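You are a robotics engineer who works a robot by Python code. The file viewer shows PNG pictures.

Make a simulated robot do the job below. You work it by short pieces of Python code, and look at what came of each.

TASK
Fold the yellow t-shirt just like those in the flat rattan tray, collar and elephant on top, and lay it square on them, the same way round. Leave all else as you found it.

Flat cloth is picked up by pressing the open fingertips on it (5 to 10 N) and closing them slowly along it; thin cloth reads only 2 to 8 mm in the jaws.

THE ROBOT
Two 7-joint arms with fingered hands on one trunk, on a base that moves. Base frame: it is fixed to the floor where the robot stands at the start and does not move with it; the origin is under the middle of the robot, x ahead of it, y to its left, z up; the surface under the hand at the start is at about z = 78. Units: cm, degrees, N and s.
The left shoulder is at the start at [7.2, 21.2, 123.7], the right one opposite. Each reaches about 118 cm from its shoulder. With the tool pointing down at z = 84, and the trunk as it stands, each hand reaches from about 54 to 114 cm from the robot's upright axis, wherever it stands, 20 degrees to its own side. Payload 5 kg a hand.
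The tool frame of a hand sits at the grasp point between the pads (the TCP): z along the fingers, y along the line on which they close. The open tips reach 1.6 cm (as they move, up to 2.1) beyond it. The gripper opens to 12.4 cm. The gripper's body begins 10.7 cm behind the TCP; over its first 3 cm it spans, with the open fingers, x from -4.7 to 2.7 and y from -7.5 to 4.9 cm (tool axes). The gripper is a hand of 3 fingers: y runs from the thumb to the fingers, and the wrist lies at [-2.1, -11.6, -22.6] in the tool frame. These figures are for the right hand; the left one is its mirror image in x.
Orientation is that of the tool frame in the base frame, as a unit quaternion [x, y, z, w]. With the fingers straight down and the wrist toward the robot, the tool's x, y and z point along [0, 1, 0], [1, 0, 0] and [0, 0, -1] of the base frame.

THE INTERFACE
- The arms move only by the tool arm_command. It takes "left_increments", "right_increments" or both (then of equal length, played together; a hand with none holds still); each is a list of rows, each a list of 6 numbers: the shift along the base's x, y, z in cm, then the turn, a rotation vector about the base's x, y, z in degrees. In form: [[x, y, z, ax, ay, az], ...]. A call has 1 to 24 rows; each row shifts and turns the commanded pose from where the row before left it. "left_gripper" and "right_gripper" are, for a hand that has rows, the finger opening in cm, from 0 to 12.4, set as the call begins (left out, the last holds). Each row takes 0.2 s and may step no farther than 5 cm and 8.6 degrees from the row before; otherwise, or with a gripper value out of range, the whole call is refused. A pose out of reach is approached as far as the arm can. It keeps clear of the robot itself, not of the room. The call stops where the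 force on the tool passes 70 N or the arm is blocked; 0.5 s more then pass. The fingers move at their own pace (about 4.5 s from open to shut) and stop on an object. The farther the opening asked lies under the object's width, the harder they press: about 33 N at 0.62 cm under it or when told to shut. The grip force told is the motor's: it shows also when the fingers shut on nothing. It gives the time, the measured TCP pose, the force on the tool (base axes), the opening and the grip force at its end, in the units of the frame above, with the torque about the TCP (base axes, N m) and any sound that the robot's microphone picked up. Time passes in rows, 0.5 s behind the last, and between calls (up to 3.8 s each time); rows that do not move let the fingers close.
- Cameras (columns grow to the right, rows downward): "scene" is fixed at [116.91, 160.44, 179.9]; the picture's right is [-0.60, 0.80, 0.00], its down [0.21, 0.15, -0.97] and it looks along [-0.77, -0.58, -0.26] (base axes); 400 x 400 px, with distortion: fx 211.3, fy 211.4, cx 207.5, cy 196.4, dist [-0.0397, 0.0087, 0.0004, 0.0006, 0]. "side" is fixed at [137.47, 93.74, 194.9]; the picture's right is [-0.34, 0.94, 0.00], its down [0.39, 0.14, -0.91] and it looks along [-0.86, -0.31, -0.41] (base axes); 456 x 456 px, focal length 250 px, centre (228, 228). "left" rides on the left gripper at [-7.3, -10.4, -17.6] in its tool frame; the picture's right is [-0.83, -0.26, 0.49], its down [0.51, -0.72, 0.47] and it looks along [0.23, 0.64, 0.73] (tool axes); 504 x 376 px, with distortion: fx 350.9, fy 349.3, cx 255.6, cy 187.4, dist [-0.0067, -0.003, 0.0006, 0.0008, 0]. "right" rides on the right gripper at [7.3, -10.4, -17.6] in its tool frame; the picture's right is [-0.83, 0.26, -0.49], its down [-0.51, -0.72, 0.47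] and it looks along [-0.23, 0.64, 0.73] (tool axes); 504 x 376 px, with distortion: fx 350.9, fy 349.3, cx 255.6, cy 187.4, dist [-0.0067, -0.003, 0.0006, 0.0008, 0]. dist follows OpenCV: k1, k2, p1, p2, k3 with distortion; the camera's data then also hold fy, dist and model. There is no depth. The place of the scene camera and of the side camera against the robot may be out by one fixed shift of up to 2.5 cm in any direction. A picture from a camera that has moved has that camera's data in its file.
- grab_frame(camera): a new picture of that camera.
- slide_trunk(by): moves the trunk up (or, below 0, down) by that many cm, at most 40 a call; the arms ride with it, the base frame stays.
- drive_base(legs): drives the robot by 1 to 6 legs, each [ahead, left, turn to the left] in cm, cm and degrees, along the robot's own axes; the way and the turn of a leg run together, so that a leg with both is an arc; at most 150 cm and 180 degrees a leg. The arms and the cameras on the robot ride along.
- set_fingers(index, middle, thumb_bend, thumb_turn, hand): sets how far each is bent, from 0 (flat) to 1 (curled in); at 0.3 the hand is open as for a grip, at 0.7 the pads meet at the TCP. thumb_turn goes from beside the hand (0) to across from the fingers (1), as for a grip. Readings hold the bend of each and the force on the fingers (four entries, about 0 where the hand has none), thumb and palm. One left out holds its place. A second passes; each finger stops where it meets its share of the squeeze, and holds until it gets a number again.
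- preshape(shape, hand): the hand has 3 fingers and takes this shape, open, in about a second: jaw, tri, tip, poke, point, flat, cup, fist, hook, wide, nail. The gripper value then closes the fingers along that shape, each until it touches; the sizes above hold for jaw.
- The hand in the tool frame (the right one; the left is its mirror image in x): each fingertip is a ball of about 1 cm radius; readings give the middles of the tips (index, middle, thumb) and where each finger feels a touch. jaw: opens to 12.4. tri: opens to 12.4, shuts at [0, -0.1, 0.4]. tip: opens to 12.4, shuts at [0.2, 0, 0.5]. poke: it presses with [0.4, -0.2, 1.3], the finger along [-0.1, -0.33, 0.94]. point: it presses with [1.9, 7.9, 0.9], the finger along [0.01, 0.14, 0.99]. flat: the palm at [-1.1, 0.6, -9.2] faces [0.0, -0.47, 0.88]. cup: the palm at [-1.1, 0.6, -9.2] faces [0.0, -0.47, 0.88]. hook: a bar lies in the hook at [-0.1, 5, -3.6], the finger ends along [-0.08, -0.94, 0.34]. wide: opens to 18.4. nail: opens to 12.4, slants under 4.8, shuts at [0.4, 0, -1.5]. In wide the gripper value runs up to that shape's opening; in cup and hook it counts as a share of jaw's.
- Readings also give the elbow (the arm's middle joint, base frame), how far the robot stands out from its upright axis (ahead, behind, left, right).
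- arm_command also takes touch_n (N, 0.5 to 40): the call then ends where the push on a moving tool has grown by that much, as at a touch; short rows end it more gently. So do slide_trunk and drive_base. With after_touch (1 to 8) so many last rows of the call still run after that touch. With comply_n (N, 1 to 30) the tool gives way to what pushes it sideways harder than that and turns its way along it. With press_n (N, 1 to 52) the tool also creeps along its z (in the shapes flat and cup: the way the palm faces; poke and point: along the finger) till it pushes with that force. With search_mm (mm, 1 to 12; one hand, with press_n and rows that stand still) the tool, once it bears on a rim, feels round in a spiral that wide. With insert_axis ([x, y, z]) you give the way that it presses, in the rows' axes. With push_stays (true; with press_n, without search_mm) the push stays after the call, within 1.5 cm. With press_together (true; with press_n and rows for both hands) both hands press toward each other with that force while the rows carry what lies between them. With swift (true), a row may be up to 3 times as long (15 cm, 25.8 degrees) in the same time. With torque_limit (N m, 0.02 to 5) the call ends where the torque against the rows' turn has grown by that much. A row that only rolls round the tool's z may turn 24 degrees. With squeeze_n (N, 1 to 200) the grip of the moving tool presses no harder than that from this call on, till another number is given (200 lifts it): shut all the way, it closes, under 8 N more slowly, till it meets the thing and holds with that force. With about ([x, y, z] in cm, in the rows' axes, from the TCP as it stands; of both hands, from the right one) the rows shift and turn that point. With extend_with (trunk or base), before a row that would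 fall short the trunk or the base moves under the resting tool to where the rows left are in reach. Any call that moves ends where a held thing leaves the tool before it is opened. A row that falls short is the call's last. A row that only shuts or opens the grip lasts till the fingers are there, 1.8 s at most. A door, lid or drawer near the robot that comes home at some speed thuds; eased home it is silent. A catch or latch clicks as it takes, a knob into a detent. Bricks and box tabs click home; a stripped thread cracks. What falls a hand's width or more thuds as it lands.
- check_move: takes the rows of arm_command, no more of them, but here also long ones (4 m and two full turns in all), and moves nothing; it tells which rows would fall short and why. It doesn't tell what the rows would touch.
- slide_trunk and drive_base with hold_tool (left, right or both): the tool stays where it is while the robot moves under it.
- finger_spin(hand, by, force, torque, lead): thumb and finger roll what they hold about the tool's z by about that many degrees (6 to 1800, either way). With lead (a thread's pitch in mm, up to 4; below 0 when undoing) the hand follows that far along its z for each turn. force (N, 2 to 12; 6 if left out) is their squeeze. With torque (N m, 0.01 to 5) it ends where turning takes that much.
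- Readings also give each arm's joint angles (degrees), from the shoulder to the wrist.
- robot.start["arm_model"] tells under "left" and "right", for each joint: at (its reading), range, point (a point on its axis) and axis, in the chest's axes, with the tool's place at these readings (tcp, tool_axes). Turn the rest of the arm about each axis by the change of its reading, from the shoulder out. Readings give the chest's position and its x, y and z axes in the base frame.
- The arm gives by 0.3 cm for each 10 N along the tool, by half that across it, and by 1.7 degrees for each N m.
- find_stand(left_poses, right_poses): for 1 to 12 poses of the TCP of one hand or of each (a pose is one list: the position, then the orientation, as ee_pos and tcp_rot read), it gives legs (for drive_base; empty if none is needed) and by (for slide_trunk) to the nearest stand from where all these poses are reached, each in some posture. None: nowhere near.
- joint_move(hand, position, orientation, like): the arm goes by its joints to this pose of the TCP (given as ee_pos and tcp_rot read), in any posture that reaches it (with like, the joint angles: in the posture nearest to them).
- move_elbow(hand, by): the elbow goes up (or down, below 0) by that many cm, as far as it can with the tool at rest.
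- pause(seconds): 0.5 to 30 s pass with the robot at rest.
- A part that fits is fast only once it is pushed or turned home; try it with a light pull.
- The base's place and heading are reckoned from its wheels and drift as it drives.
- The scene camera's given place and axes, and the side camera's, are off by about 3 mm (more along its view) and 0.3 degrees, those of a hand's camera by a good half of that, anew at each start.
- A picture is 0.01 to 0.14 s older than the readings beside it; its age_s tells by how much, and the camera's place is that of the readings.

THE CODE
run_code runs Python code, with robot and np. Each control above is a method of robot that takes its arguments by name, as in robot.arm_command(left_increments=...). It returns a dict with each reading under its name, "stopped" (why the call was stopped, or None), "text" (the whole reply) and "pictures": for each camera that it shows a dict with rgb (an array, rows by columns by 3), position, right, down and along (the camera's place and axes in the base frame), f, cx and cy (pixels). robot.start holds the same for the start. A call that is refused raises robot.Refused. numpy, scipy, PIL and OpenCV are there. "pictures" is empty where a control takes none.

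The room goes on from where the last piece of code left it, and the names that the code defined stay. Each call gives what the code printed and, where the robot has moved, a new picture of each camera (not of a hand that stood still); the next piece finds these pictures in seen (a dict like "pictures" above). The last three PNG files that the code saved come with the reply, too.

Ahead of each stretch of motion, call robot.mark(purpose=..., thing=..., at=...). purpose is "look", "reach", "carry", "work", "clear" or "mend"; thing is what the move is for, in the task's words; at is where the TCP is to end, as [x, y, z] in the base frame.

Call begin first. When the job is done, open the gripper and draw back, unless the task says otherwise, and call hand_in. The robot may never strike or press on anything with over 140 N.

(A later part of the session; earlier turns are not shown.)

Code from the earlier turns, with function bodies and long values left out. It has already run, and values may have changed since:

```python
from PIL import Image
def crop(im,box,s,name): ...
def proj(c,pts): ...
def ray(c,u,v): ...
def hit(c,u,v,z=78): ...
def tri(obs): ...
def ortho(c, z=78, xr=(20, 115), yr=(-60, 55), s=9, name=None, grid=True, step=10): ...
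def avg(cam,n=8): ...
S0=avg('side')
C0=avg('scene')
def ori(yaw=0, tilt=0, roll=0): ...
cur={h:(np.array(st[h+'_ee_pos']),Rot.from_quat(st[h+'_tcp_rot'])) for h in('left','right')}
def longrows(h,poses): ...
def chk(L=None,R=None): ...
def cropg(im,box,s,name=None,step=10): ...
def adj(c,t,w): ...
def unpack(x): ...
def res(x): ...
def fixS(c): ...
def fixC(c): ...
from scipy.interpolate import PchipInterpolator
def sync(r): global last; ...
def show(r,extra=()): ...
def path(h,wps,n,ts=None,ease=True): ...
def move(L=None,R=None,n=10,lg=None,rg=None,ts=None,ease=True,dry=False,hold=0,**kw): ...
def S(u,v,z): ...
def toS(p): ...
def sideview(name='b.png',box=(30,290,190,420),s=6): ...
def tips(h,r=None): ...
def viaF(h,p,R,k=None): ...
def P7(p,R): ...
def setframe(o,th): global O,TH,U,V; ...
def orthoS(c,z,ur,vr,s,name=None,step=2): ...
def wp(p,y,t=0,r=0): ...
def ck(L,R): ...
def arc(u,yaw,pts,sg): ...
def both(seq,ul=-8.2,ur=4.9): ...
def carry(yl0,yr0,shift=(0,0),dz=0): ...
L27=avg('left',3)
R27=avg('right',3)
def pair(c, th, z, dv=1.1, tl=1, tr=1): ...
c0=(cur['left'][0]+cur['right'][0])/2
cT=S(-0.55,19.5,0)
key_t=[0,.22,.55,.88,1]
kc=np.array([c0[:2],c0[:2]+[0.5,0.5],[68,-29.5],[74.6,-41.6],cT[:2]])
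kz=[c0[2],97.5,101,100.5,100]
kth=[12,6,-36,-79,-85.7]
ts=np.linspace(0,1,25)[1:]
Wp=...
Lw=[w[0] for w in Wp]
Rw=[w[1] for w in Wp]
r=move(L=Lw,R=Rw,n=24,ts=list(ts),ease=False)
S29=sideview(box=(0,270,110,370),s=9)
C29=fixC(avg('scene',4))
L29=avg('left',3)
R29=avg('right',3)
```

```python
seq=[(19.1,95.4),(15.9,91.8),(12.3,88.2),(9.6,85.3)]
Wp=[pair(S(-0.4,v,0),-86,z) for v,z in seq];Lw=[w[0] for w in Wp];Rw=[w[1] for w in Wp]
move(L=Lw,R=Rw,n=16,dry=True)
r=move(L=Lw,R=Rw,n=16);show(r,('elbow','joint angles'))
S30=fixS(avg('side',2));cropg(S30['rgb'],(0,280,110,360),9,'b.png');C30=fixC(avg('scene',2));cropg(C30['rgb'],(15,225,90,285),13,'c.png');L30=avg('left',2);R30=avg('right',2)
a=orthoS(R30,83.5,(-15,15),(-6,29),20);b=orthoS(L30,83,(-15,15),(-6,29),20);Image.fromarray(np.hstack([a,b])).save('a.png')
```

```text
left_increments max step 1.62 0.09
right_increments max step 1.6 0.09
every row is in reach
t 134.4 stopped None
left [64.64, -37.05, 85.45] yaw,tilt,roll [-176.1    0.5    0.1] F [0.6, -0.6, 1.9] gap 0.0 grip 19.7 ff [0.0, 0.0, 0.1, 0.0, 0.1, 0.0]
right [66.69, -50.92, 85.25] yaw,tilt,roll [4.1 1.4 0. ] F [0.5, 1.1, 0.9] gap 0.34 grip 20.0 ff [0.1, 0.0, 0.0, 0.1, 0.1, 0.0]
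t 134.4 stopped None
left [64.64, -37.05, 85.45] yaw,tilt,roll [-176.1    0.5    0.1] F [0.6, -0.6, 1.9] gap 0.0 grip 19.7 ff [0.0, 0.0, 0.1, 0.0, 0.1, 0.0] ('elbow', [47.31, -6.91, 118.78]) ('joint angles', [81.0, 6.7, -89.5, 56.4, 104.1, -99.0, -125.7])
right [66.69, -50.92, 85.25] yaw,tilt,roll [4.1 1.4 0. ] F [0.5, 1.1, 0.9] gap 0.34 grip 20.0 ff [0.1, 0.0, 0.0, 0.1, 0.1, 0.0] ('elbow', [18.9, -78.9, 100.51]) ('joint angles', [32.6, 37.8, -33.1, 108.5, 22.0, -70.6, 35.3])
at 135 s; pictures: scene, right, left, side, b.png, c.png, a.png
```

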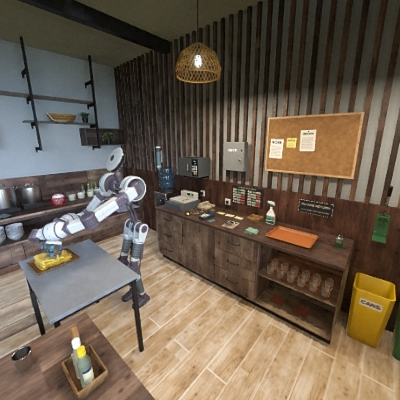

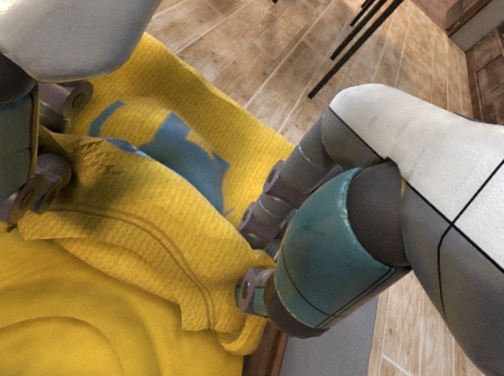

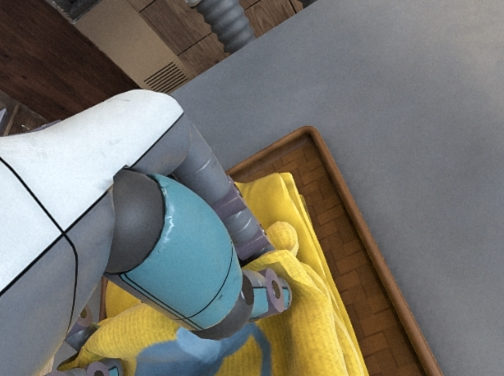

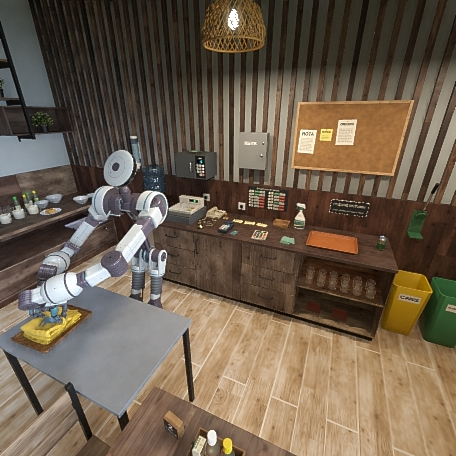

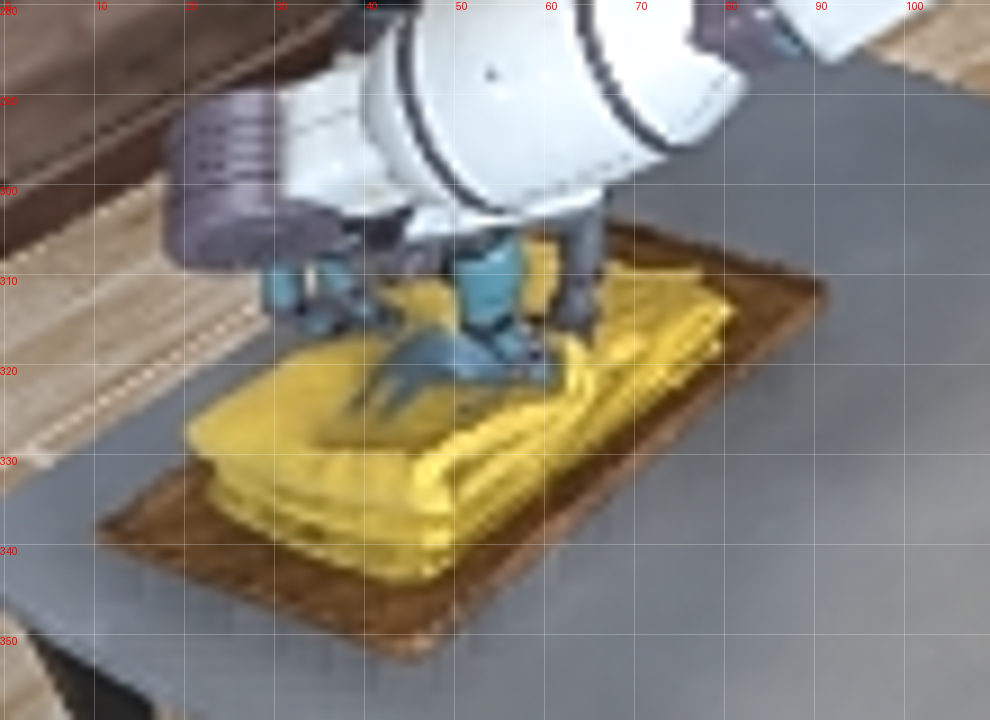

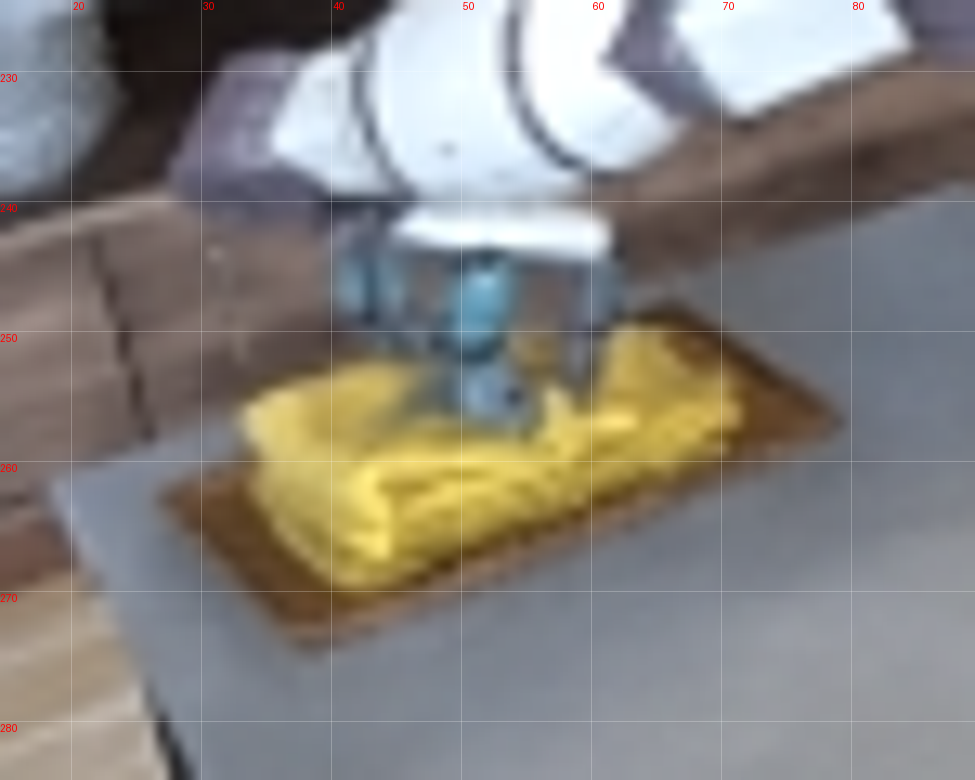

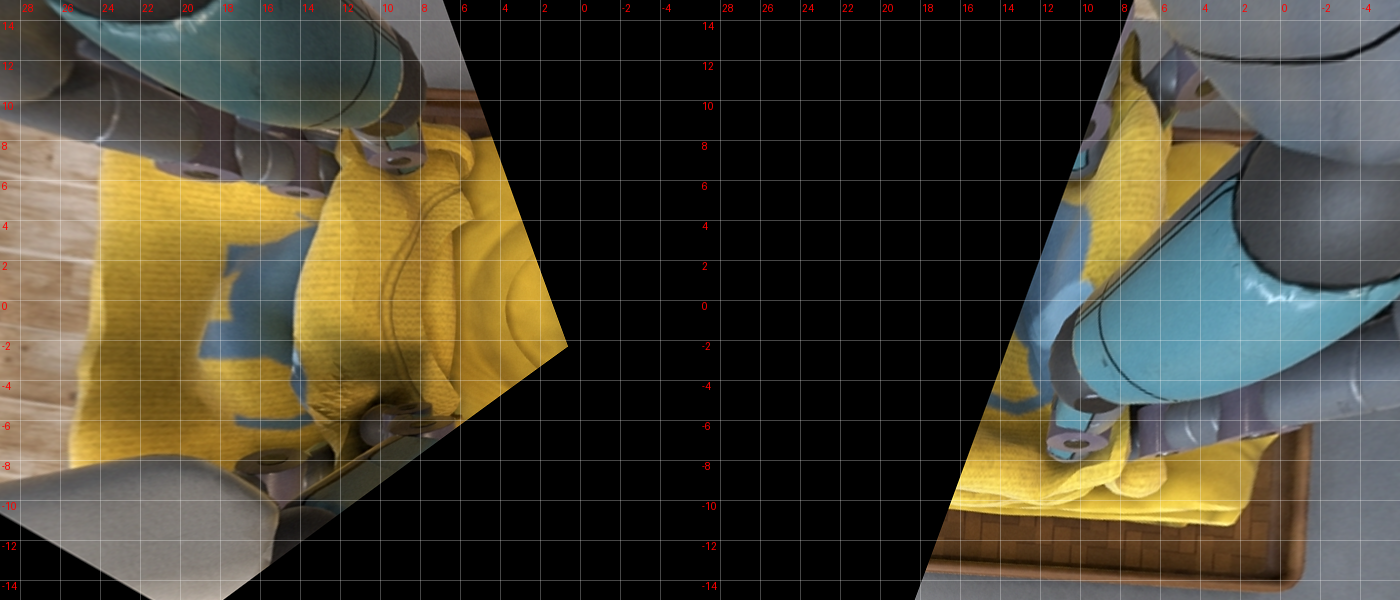

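```python
for nm,o in {'farR':[(S30,20.3,327.8),(C30,33.2,256.7)],'farLtop':[(S30,46,331.5),(C30,42.5,261.3)],'farLbot':[(S30,47.5,336),(C30,43.3,266)],'stackfarR':[(S0,23,332),(C0,34,260.3)],'stackfarL':[(S0,47.5,340.3),(C0,41,266.3)]}.items():
    o=[(fixS(c) if c is S0 else fixC(c) if c is C0 else c,u,v) for c,u,v in o]
    p,e=tri(o);print(nm,p,toS(p),e)
cropg(R30['rgb'],(0,100,300,376),3,'a.png',step=20);cropg(L30['rgb'],(220,160,390,376),4,'b.png',step=20)
for h in('left','right'):print(h,toS(cur[h][0]),[toS(p) for p in tips(h)])
```

```text
farR [ 78.25 -53.27  83.73] [ 9.81 21.48 83.73] [array([ 0., -0.]), array([-0.,  0.])]
farLtop [ 76.34 -34.72  85.59] [-8.83 20.96 85.59] [array([-0.2,  0.3]), array([ 0.1, -0.2])]
farLbot [ 75.99 -36.24  80.8 ] [-7.34 20.5  80.8 ] [array([-0.4,  0.9]), array([ 0.4, -0.5])]
stackfarR [ 78.35 -52.45  80.74] [ 9.   21.64 80.74] [array([-0.1,  0.2]), array([ 0.1, -0.1])]
stackfarL [ 79.06 -30.47  83.84] [-12.87  23.99  83.84] [array([ 0.1, -0.1]), array([-0.1,  0.1])]
left [-7.39  9.12 85.45] [array([-7.83,  8.7 , 84.97]), array([-5.86,  8.79, 85.1 ]), array([-7.59, 11.21, 85.07])]
right [ 6.6  10.12 85.25] [array([ 5.82, 10.72, 84.77]), array([ 8.1 , 11.03, 84.7 ]), array([ 7.08,  8.23, 84.88])]
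at 135 s; pictures: a.png, b.png
```

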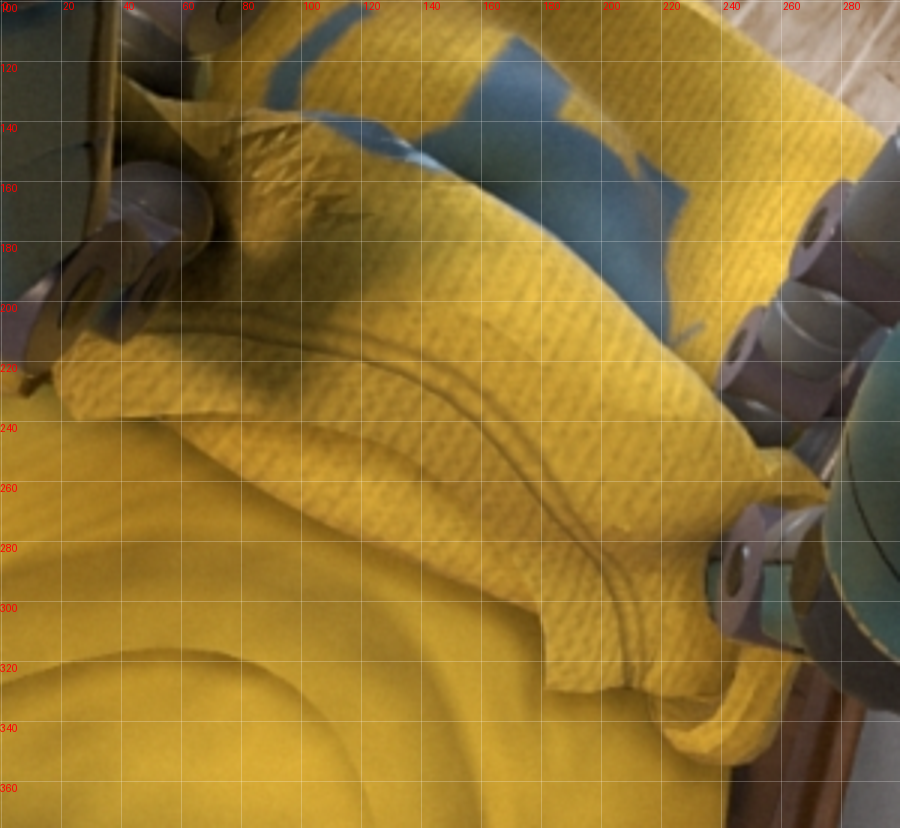

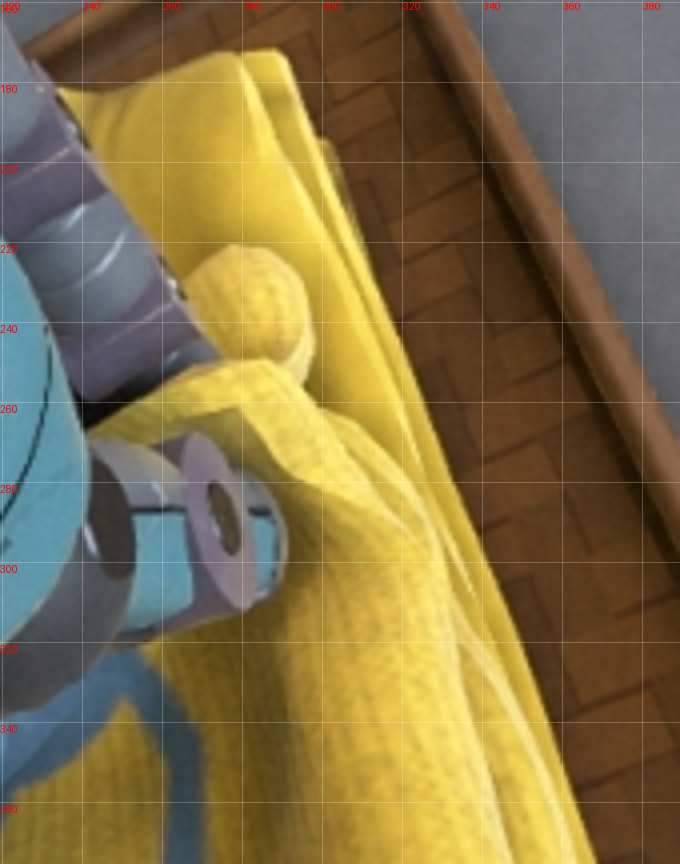

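```python
for t in (15,25,35):
    Wp=[pair(S(-0.4,10.3,0),-86,88.6,tl=t,tr=-t),pair(S(-0.4,9.6,0),-86,85.2,tl=t,tr=-t)]
    print(t);move(L=[w[0] for w in Wp],R=[w[1] for w in Wp],n=14,dry=True)
```

```text
15
left_increments max step 0.91 1.98
right_increments max step 0.96 2.16
every row is in reach
25
left_increments max step 1.12 2.91
right_increments max step 1.18 3.08
left hand would fall short: row 14 (row 14: joint 5, 6 at its end (1 is at the shoulder); short by 0.9 cm and 0.0 degrees; the last pose is in reach with the trunk moved by -15.0 cm; with extend_with the robot looks for a place from which the rows are in reach)
35
left_increments max step 1.42 3.83
right_increments max step 1.47 4.0
left hand would fall short: row 8, 9, 10, 14 (row 8: joint 6 at its end (1 is at the shoulder); short by 0.1 cm and 3.0 degrees; the last pose is in reach with the trunk moved by -20.0 cm; with extend_with the robot looks for a place from which the rows are in reach)
at 140 s; pictures: scene, side
```

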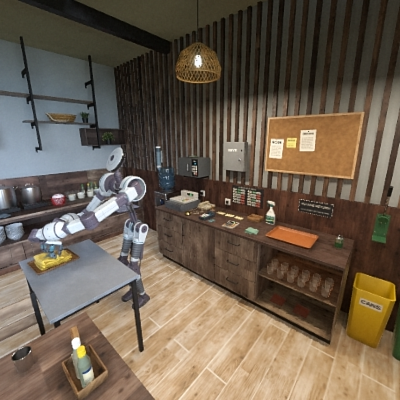

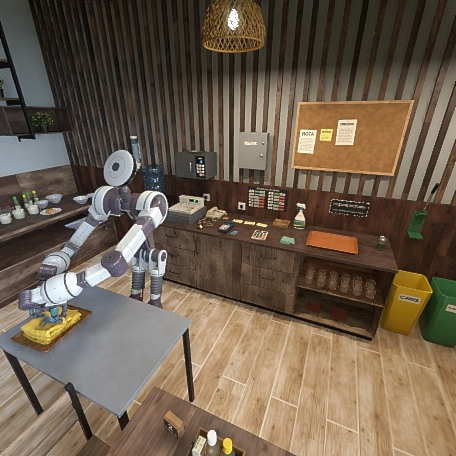

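```python
robot.mark(purpose='mend',thing='folded yellow t-shirt: free the tucked collar edge',at=list(S(6.6,10.7,88.3)))
Wp=[pair(S(-0.3,10.3,0),-86,88.5,tl=22,tr=-35)]
r=move(L=[w[0] for w in Wp],R=[w[1] for w in Wp],n=7)
S31=fixS(avg('side',2));C31=fixC(avg('scene',2));cropg(C31['rgb'],(15,225,90,285),13,'c.png');cropg(S31['rgb'],(0,280,110,360),9,'b.png');R31=avg('right',2);L31=avg('left',1)
```

```text
t 141.9 stopped None
left [65.33, -37.06, 88.4] yaw,tilt,roll [-176.    20.7   -0.2] F [-0.3, -0.5, -0.2] gap 0.0 grip 19.8 ff [0.1, 0.1, 0.0, 0.1, 0.0, 0.0]
right [67.41, -50.98, 88.29] yaw,tilt,roll [  3.8 -35.2  -0.1] F [0.1, 0.1, -1.3] gap 0.06 grip 20.1 ff [0.1, 0.1, 0.1, 0.1, 0.0, 0.0]
at 143 s; pictures: scene, right, left, side, c.png, b.png
```

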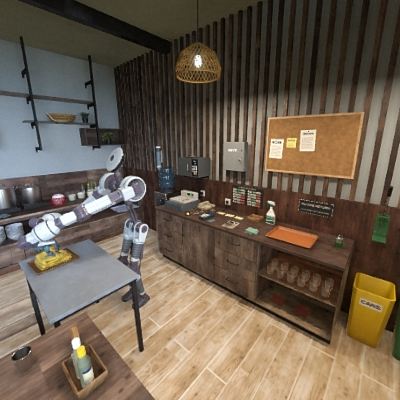

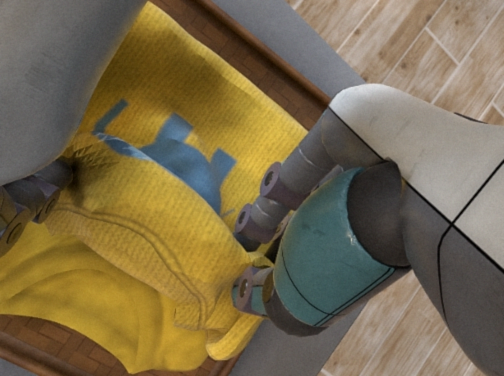

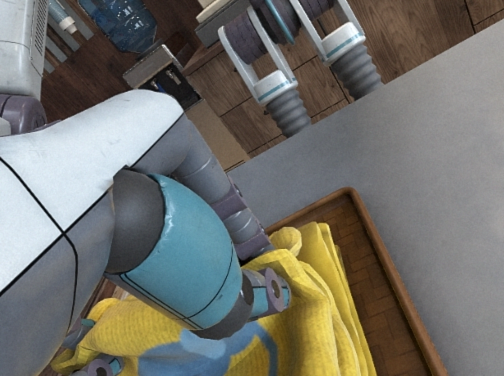

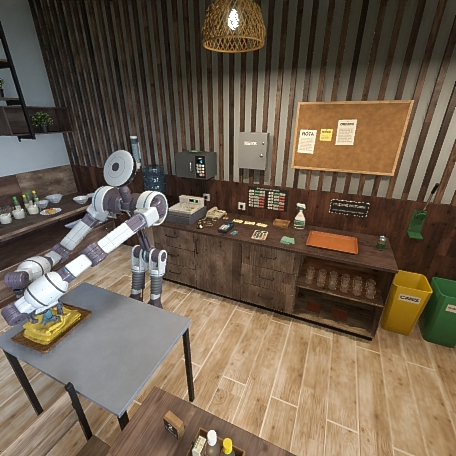

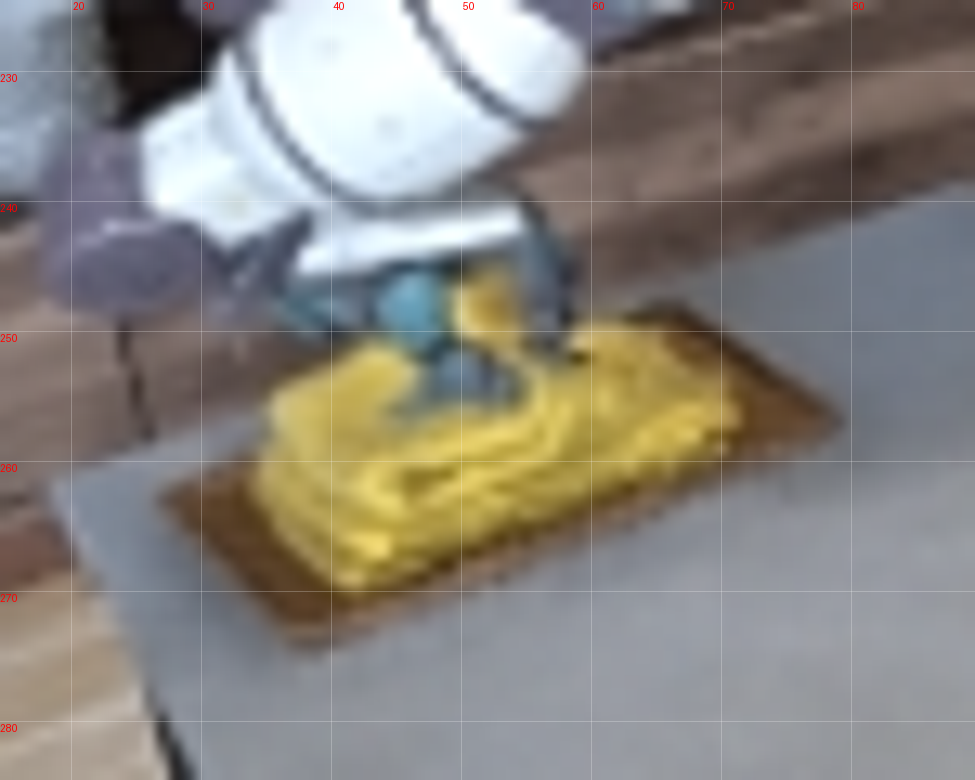

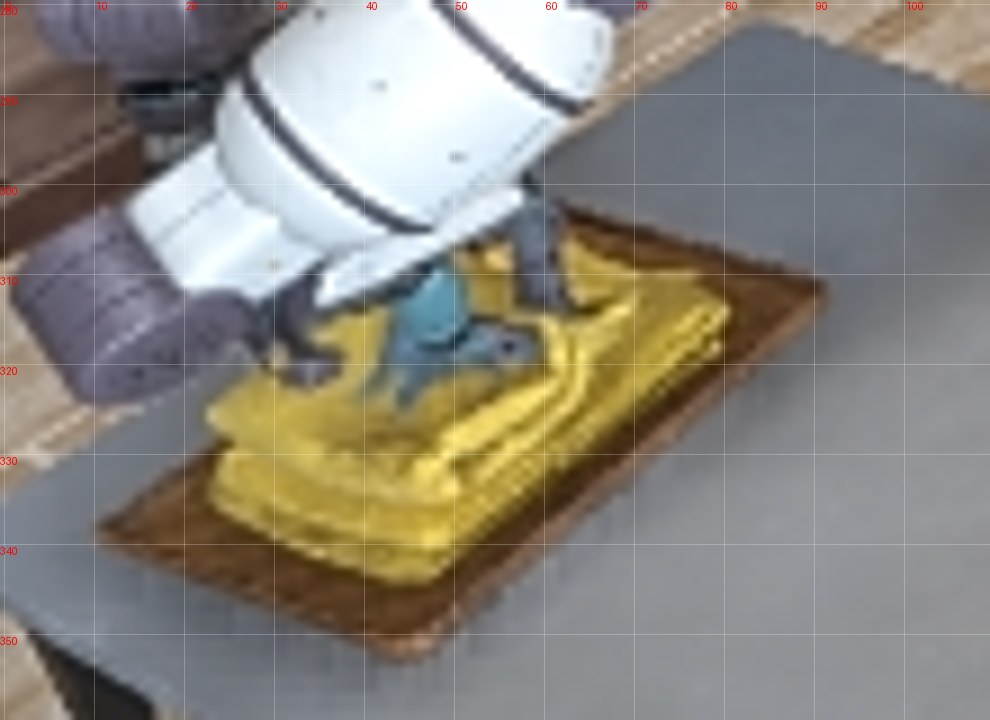

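```python
ims=[np.array(cropg(c['rgb'],(0,130,290,376),2,step=40)) for c in (R27,R29,R30,R31)]
Image.fromarray(np.vstack([np.hstack(ims[:2]),np.hstack(ims[2:])])).save('a.png')
cropg(R31['rgb'],(0,150,290,376),4,'b.png',step=20)
ims=[np.array(cropg(c['rgb'],(220,190,380,376),3,step=40)) for c in (L27,L30,L31)]
Image.fromarray(np.hstack(ims)).save('c.png')
for uv in [(176,326),(206,329),(100,260),(215,358),(48,228)]:print(uv,[toS(hit(R31,*uv,z)) for z in (82,84,86)])
```

```text
(176, 326) [array([ 5.8 ,  3.23, 82.  ]), array([ 5.32,  3.93, 84.  ]), array([ 4.83,  4.63, 86.  ])]
(206, 329) [array([ 7.99,  3.97, 82.  ]), array([ 7.34,  4.61, 84.  ]), array([ 6.69,  5.26, 86.  ])]
(100, 260) [array([-1.43,  5.17, 82.  ]), array([-1.37,  5.72, 84.  ]), array([-1.31,  6.28, 86.  ])]
(215, 358) [array([ 9.78,  2.27, 82.  ]), array([ 9.  ,  3.04, 84.  ]), array([ 8.22,  3.82, 86.  ])]
(48, 228) [array([-5.48,  5.57, 82.  ]), array([-5.12,  6.1 , 84.  ]), array([-4.76,  6.62, 86.  ])]
at 143 s; pictures: a.png, b.png, c.png
```

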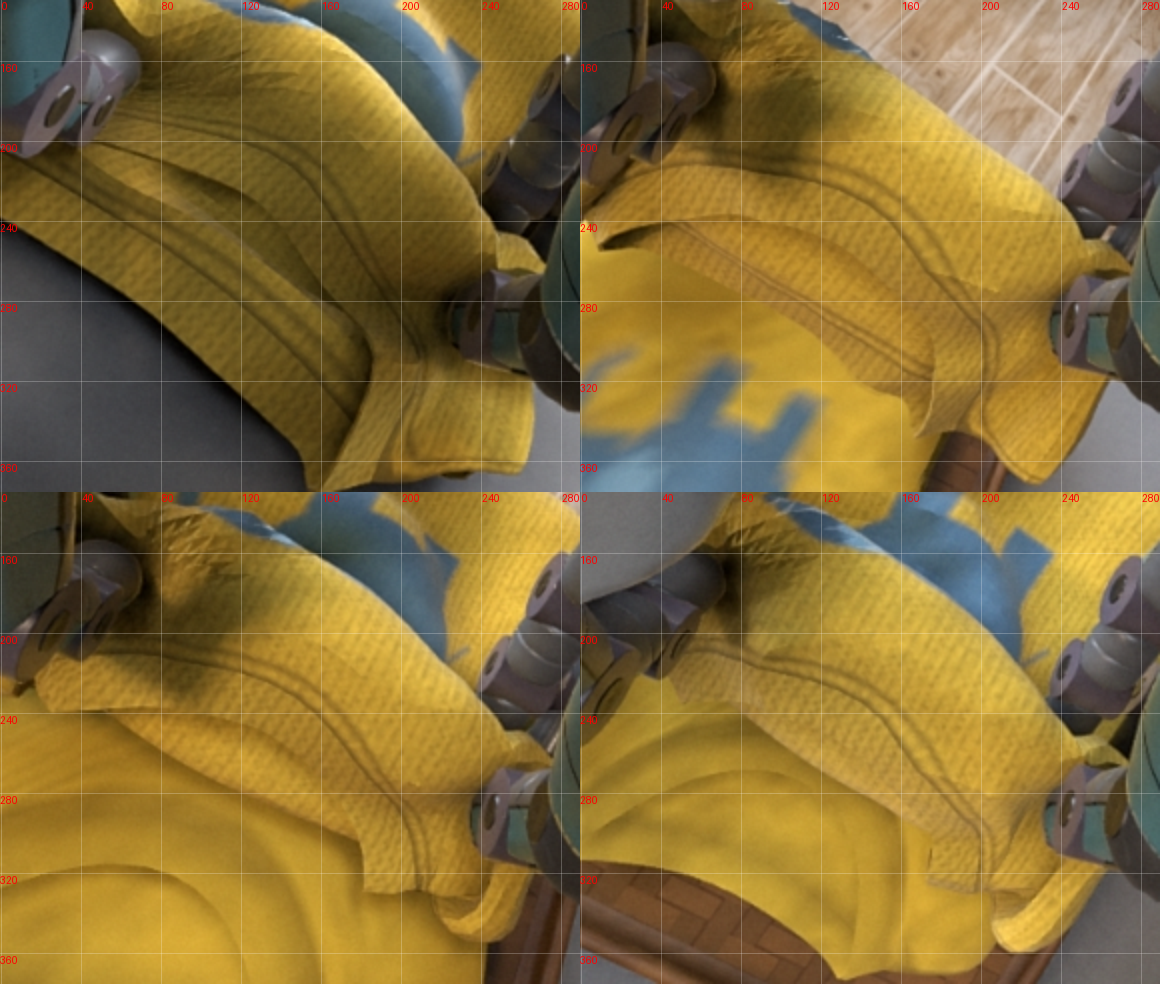

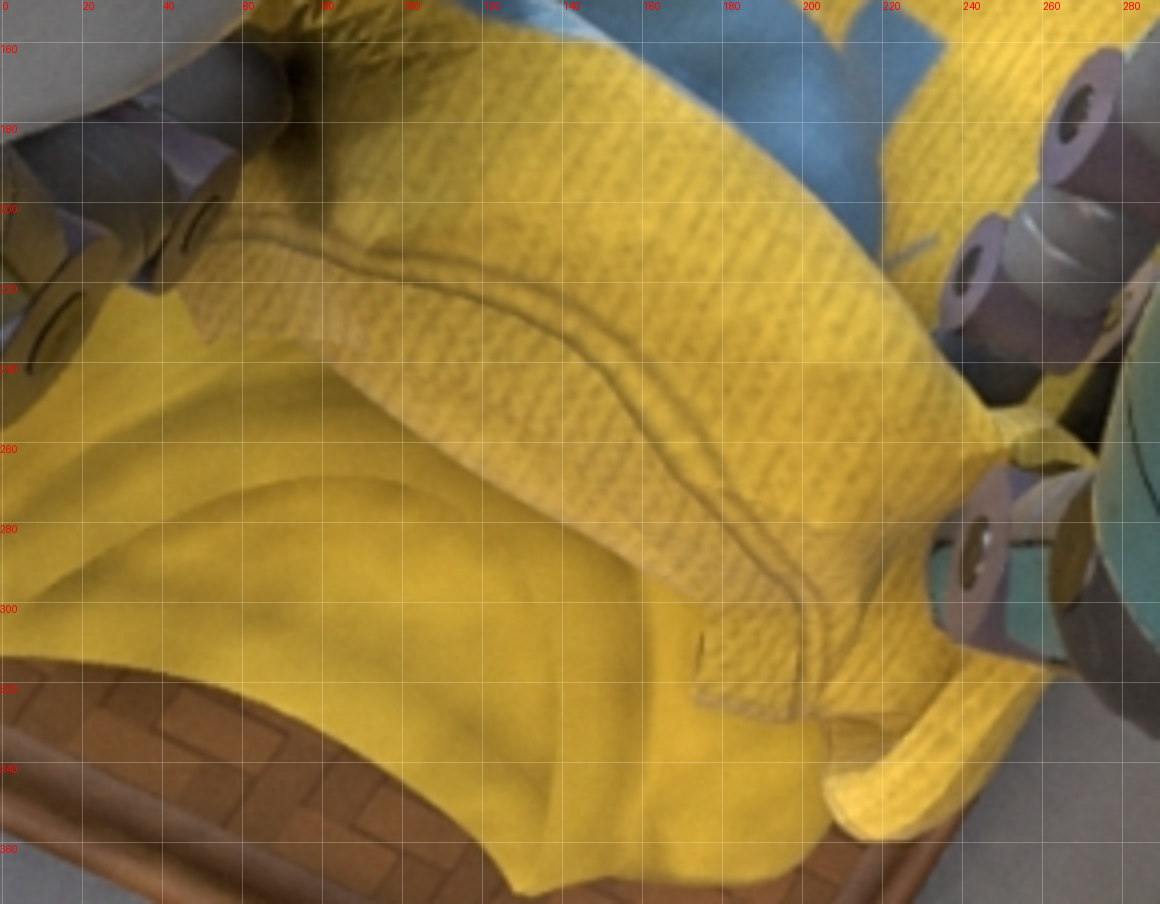

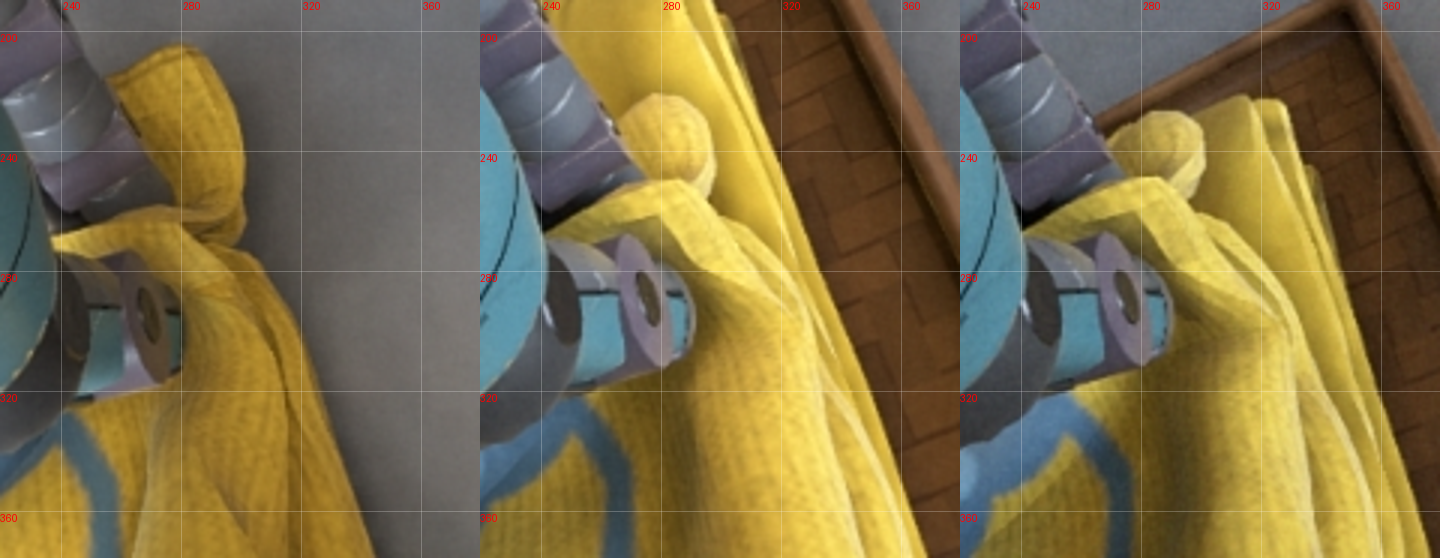

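```python
robot.mark(purpose='carry',thing='folded yellow t-shirt: set the collar end on the stack',at=list(S(6.6,13.3,84.7)))
Wp=[pair(S(-0.35,10.0,0),-86,86.7,tl=18,tr=-24),pair(S(-0.45,11.3,0),-86,85.5,tl=12,tr=-15),pair(S(-0.55,12.8,0),-86,84.8,tl=6,tr=-6)]
Lw=[w[0] for w in Wp];Rw=[w[1] for w in Wp]
move(L=Lw,R=Rw,n=10,ts=[.38,.7,1],dry=True)
r=move(L=Lw,R=Rw,n=10,ts=[.38,.7,1])
S32=fixS(avg('side',2));C32=fixC(avg('scene',2));cropg(C32['rgb'],(15,225,90,285),13,'c.png');cropg(S32['rgb'],(0,280,110,360),9,'b.png');R32=avg('right',2);L32=avg('left',1)
cropg(R32['rgb'],(0,130,290,376),3,'a.png',step=40)
```

```text
left_increments max step 0.82 2.42
right_increments max step 0.82 3.63
every row is in reach
t 145.0 stopped None
left [67.63, -36.61, 84.98] yaw,tilt,roll [-176.1    6.3    0.1] F [-1.3, -1.3, 1.7] gap 0.0 grip 19.7 ff [0.0, 0.1, 0.0, 0.1, 0.1, 0.1]
right [69.76, -50.61, 84.73] yaw,tilt,roll [ 3.9 -6.3  0.1] F [0.0, 0.8, 1.6] gap 0.03 grip 20.4 ff [0.0, 0.0, 0.0, 0.0, 0.0, 0.0]
at 146 s; pictures: scene, right, left, side, c.png, b.png, a.png
```

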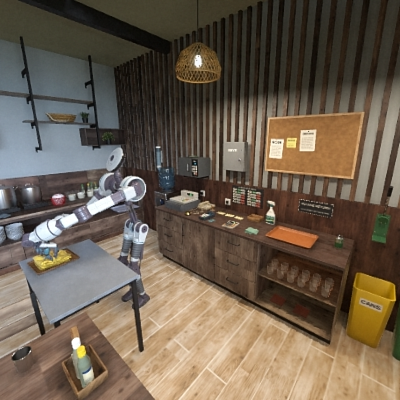

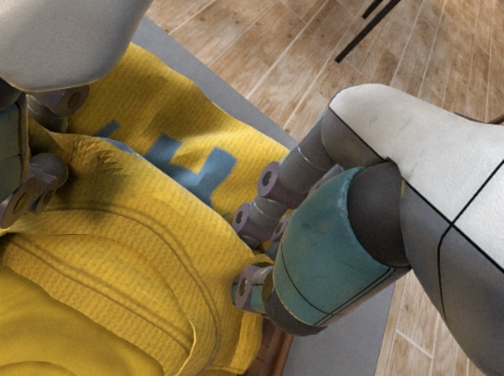

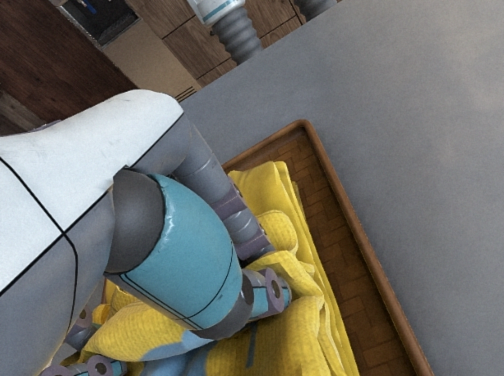

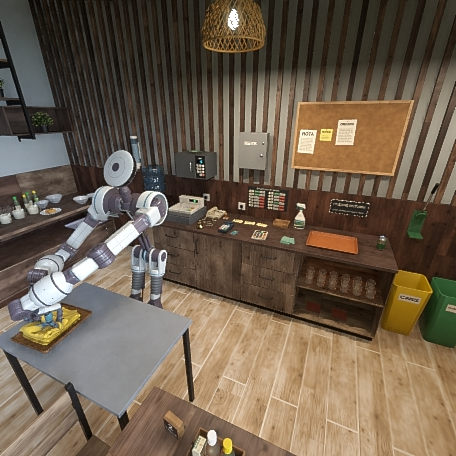

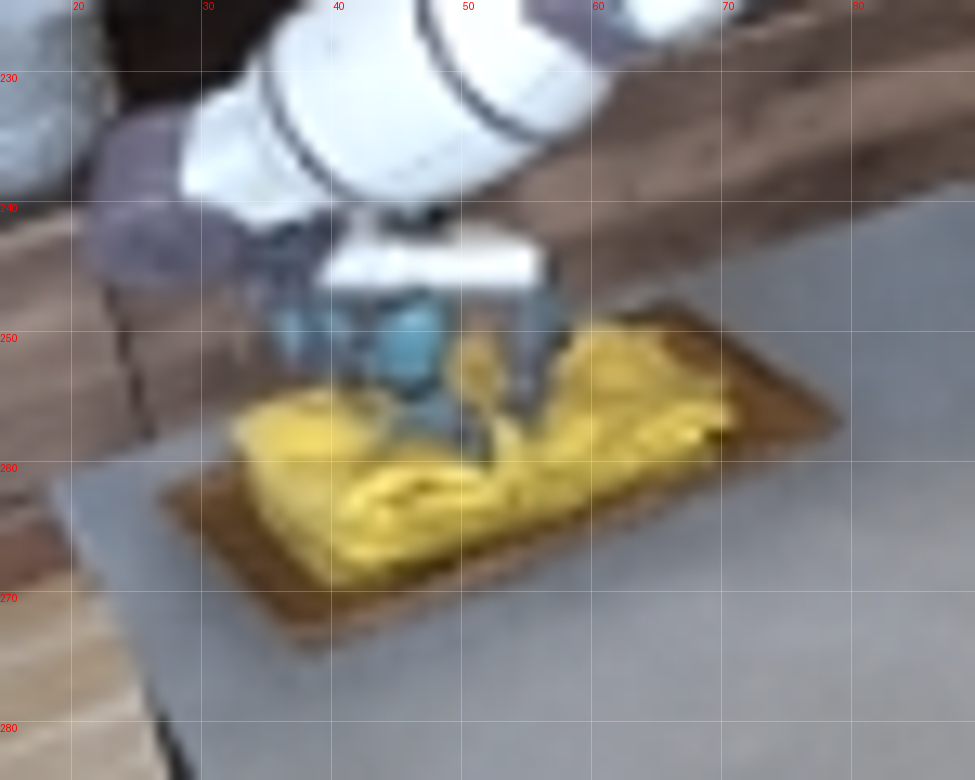

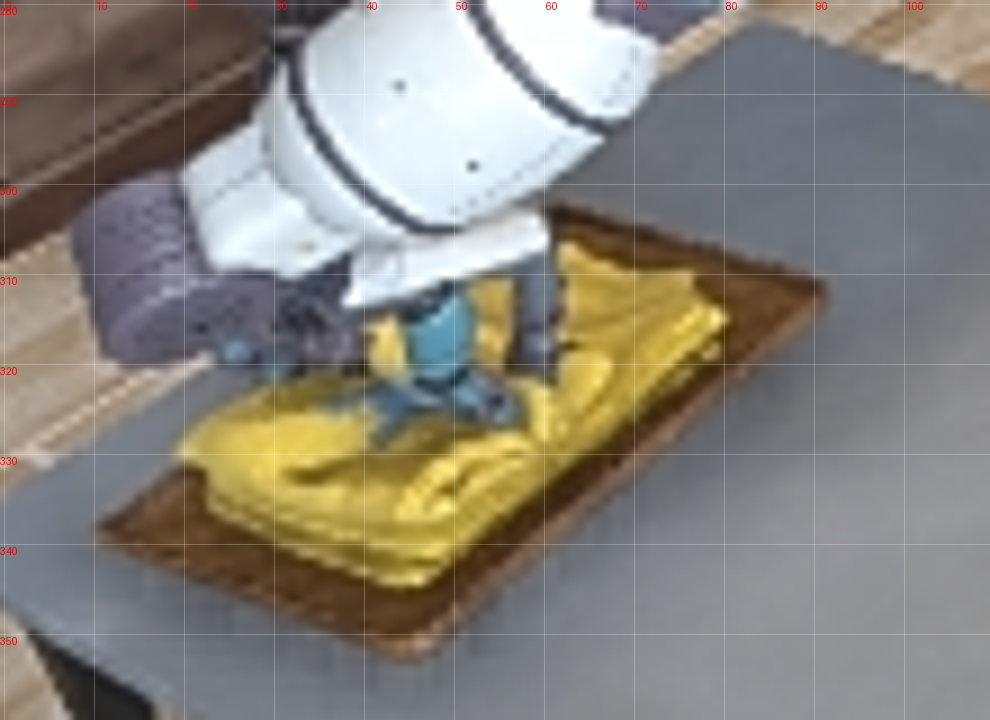

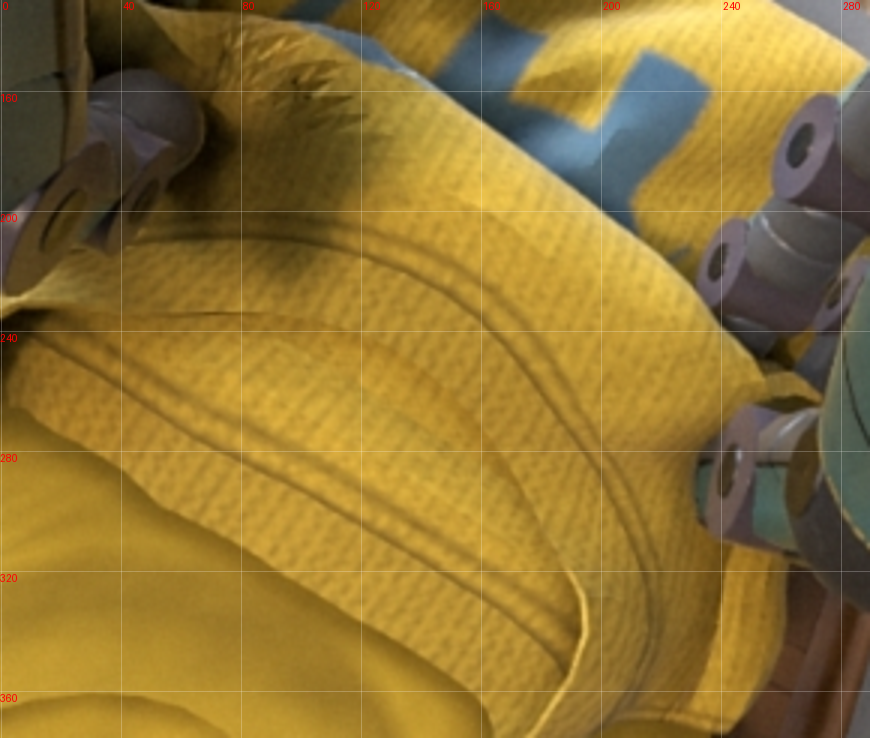

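```python
print('stack features before/after', [hit(c,*uv,80.7) for c,uv in [(L30,(231,181))]])
Wp=[pair(S(-0.5,11.8,0),-86,85.15,tl=4,tr=-4),pair(S(-0.4,9.7,0),-86,85.0,tl=2,tr=-2)]
r=move(L=[w[0] for w in Wp],R=[w[1] for w in Wp],n=6,ts=[.35,1])
S33=fixS(avg('side',2));C33=fixC(avg('scene',2));cropg(S33['rgb'],(0,280,110,360),9,'b.png');R33=avg('right',2);L33=avg('left',2)
ims=[np.array(orthoS(c,81,(-16,-2),(-6,16),24)) for c in (L30,L32,L33)];Image.fromarray(np.hstack(ims)).save('a.png')
orthoS(R33,82.5,(-15,15),(-6,29),22,'c.png')
```

```text
stack features before/after [array([ 53.23, -39.79,  80.7 ])]
t 149.6 stopped None
left [64.82, -36.99, 85.16] yaw,tilt,roll [-175.8    2.     0.4] F [0.2, -0.7, 0.8] gap 0.0 grip 19.8 ff [0.1, 0.0, 0.1, 0.1, 0.0, 0.0]
right [66.89, -51.04, 84.83] yaw,tilt,roll [ 4.1 -1.5 -0.2] F [1.2, 0.8, 1.1] gap 0.0 grip 19.8 ff [0.0, 0.0, 0.0, 0.0, 0.0, 0.0]
at 151 s; pictures: scene, right, left, side, b.png, a.png, c.png
```

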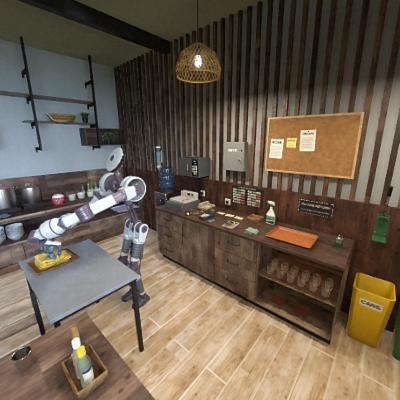

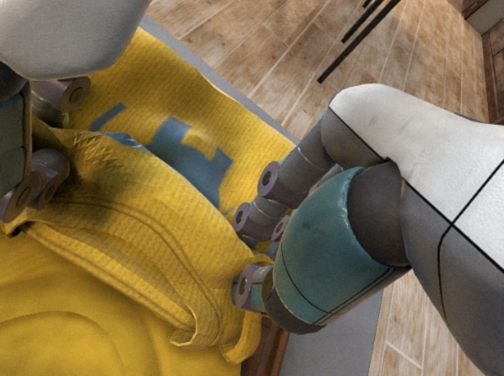

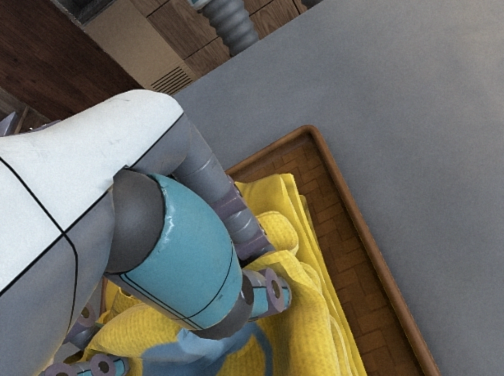

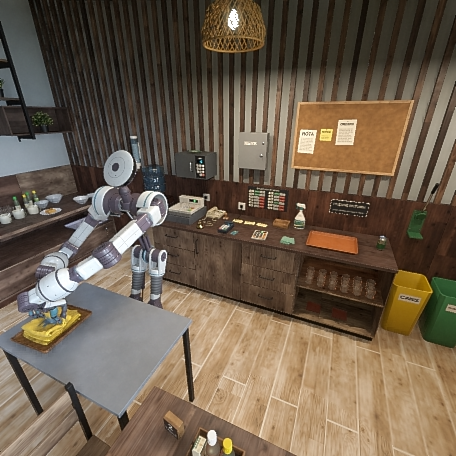

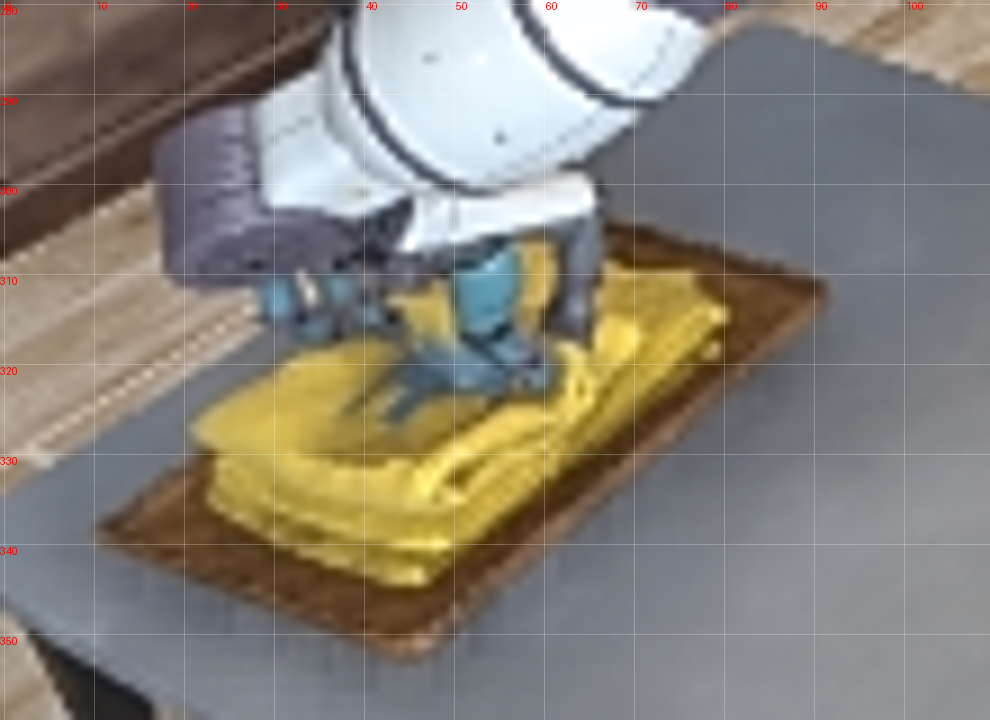

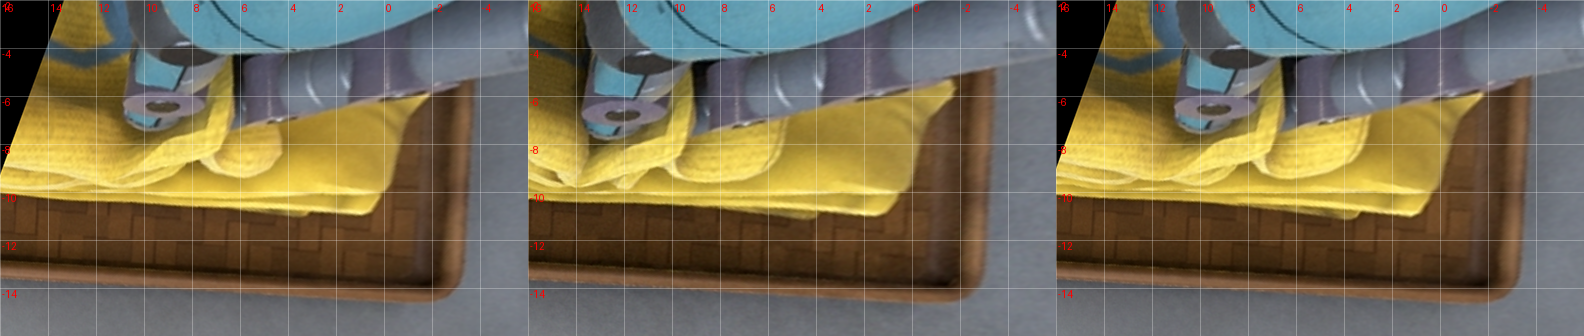

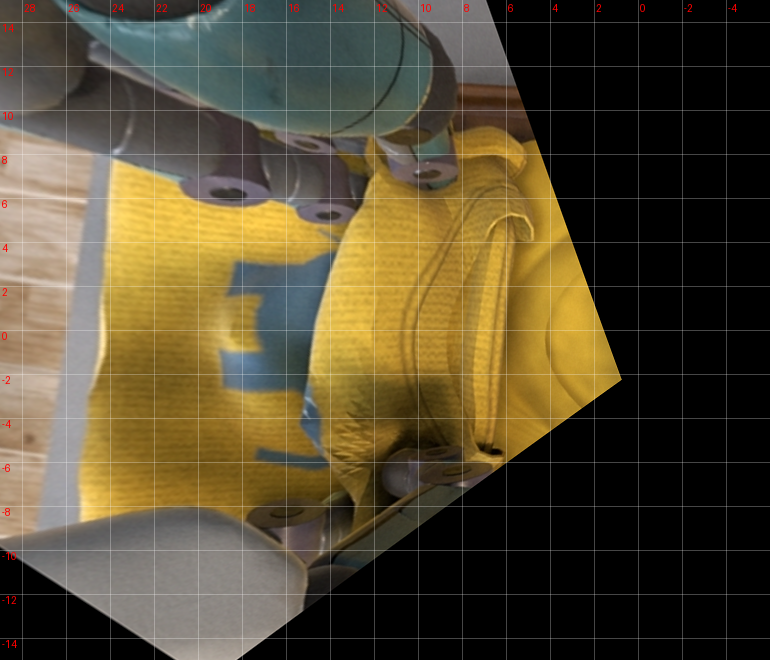

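```python
for z in (81.8,82.3,83):print(z,[toS(hit(R32,*uv,z)) for uv in [(5,265),(100,322),(160,360)]])
orthoS(R32,82.2,(-15,15),(-6,29),22,'a.png')
print([toS(hit(R31,*uv,81)) for uv in [(131,372),(60,322),(0,313)]])
orthoS(R31,81,(-15,15),(-6,29),22,'b.png')
seq=[(8,87.6,4),(3.2,87.4,8),(2.6,86.2,8),(4.6,84.4,2)]
Wp=[pair(S(-0.3,v,0),-86,z,tl=t,tr=-t) for v,z,t in seq]
move(L=[w[0] for w in Wp],R=[w[1] for w in Wp],n=16,dry=True)
```

```text
81.8 [array([-5.36,  7.77, 81.8 ]), array([ 0.2 ,  7.16, 81.8 ]), array([ 4.07,  6.64, 81.8 ])]
82.3 [array([-5.26,  7.71, 82.3 ]), array([ 0.18,  7.11, 82.3 ]), array([ 3.95,  6.6 , 82.3 ])]
83 [array([-5.11,  7.62, 83.  ]), array([ 0.14,  7.03, 83.  ]), array([ 3.79,  6.54, 83.  ])]
[array([ 4.77, -1.6 , 81.  ]), array([-1.6 , -0.28, 81.  ]), array([-5.37, -1.32, 81.  ])]
left_increments max step 1.16 1.56
right_increments max step 1.16 1.56
every row is in reach
at 155 s; pictures: scene, side, a.png, b.png
```

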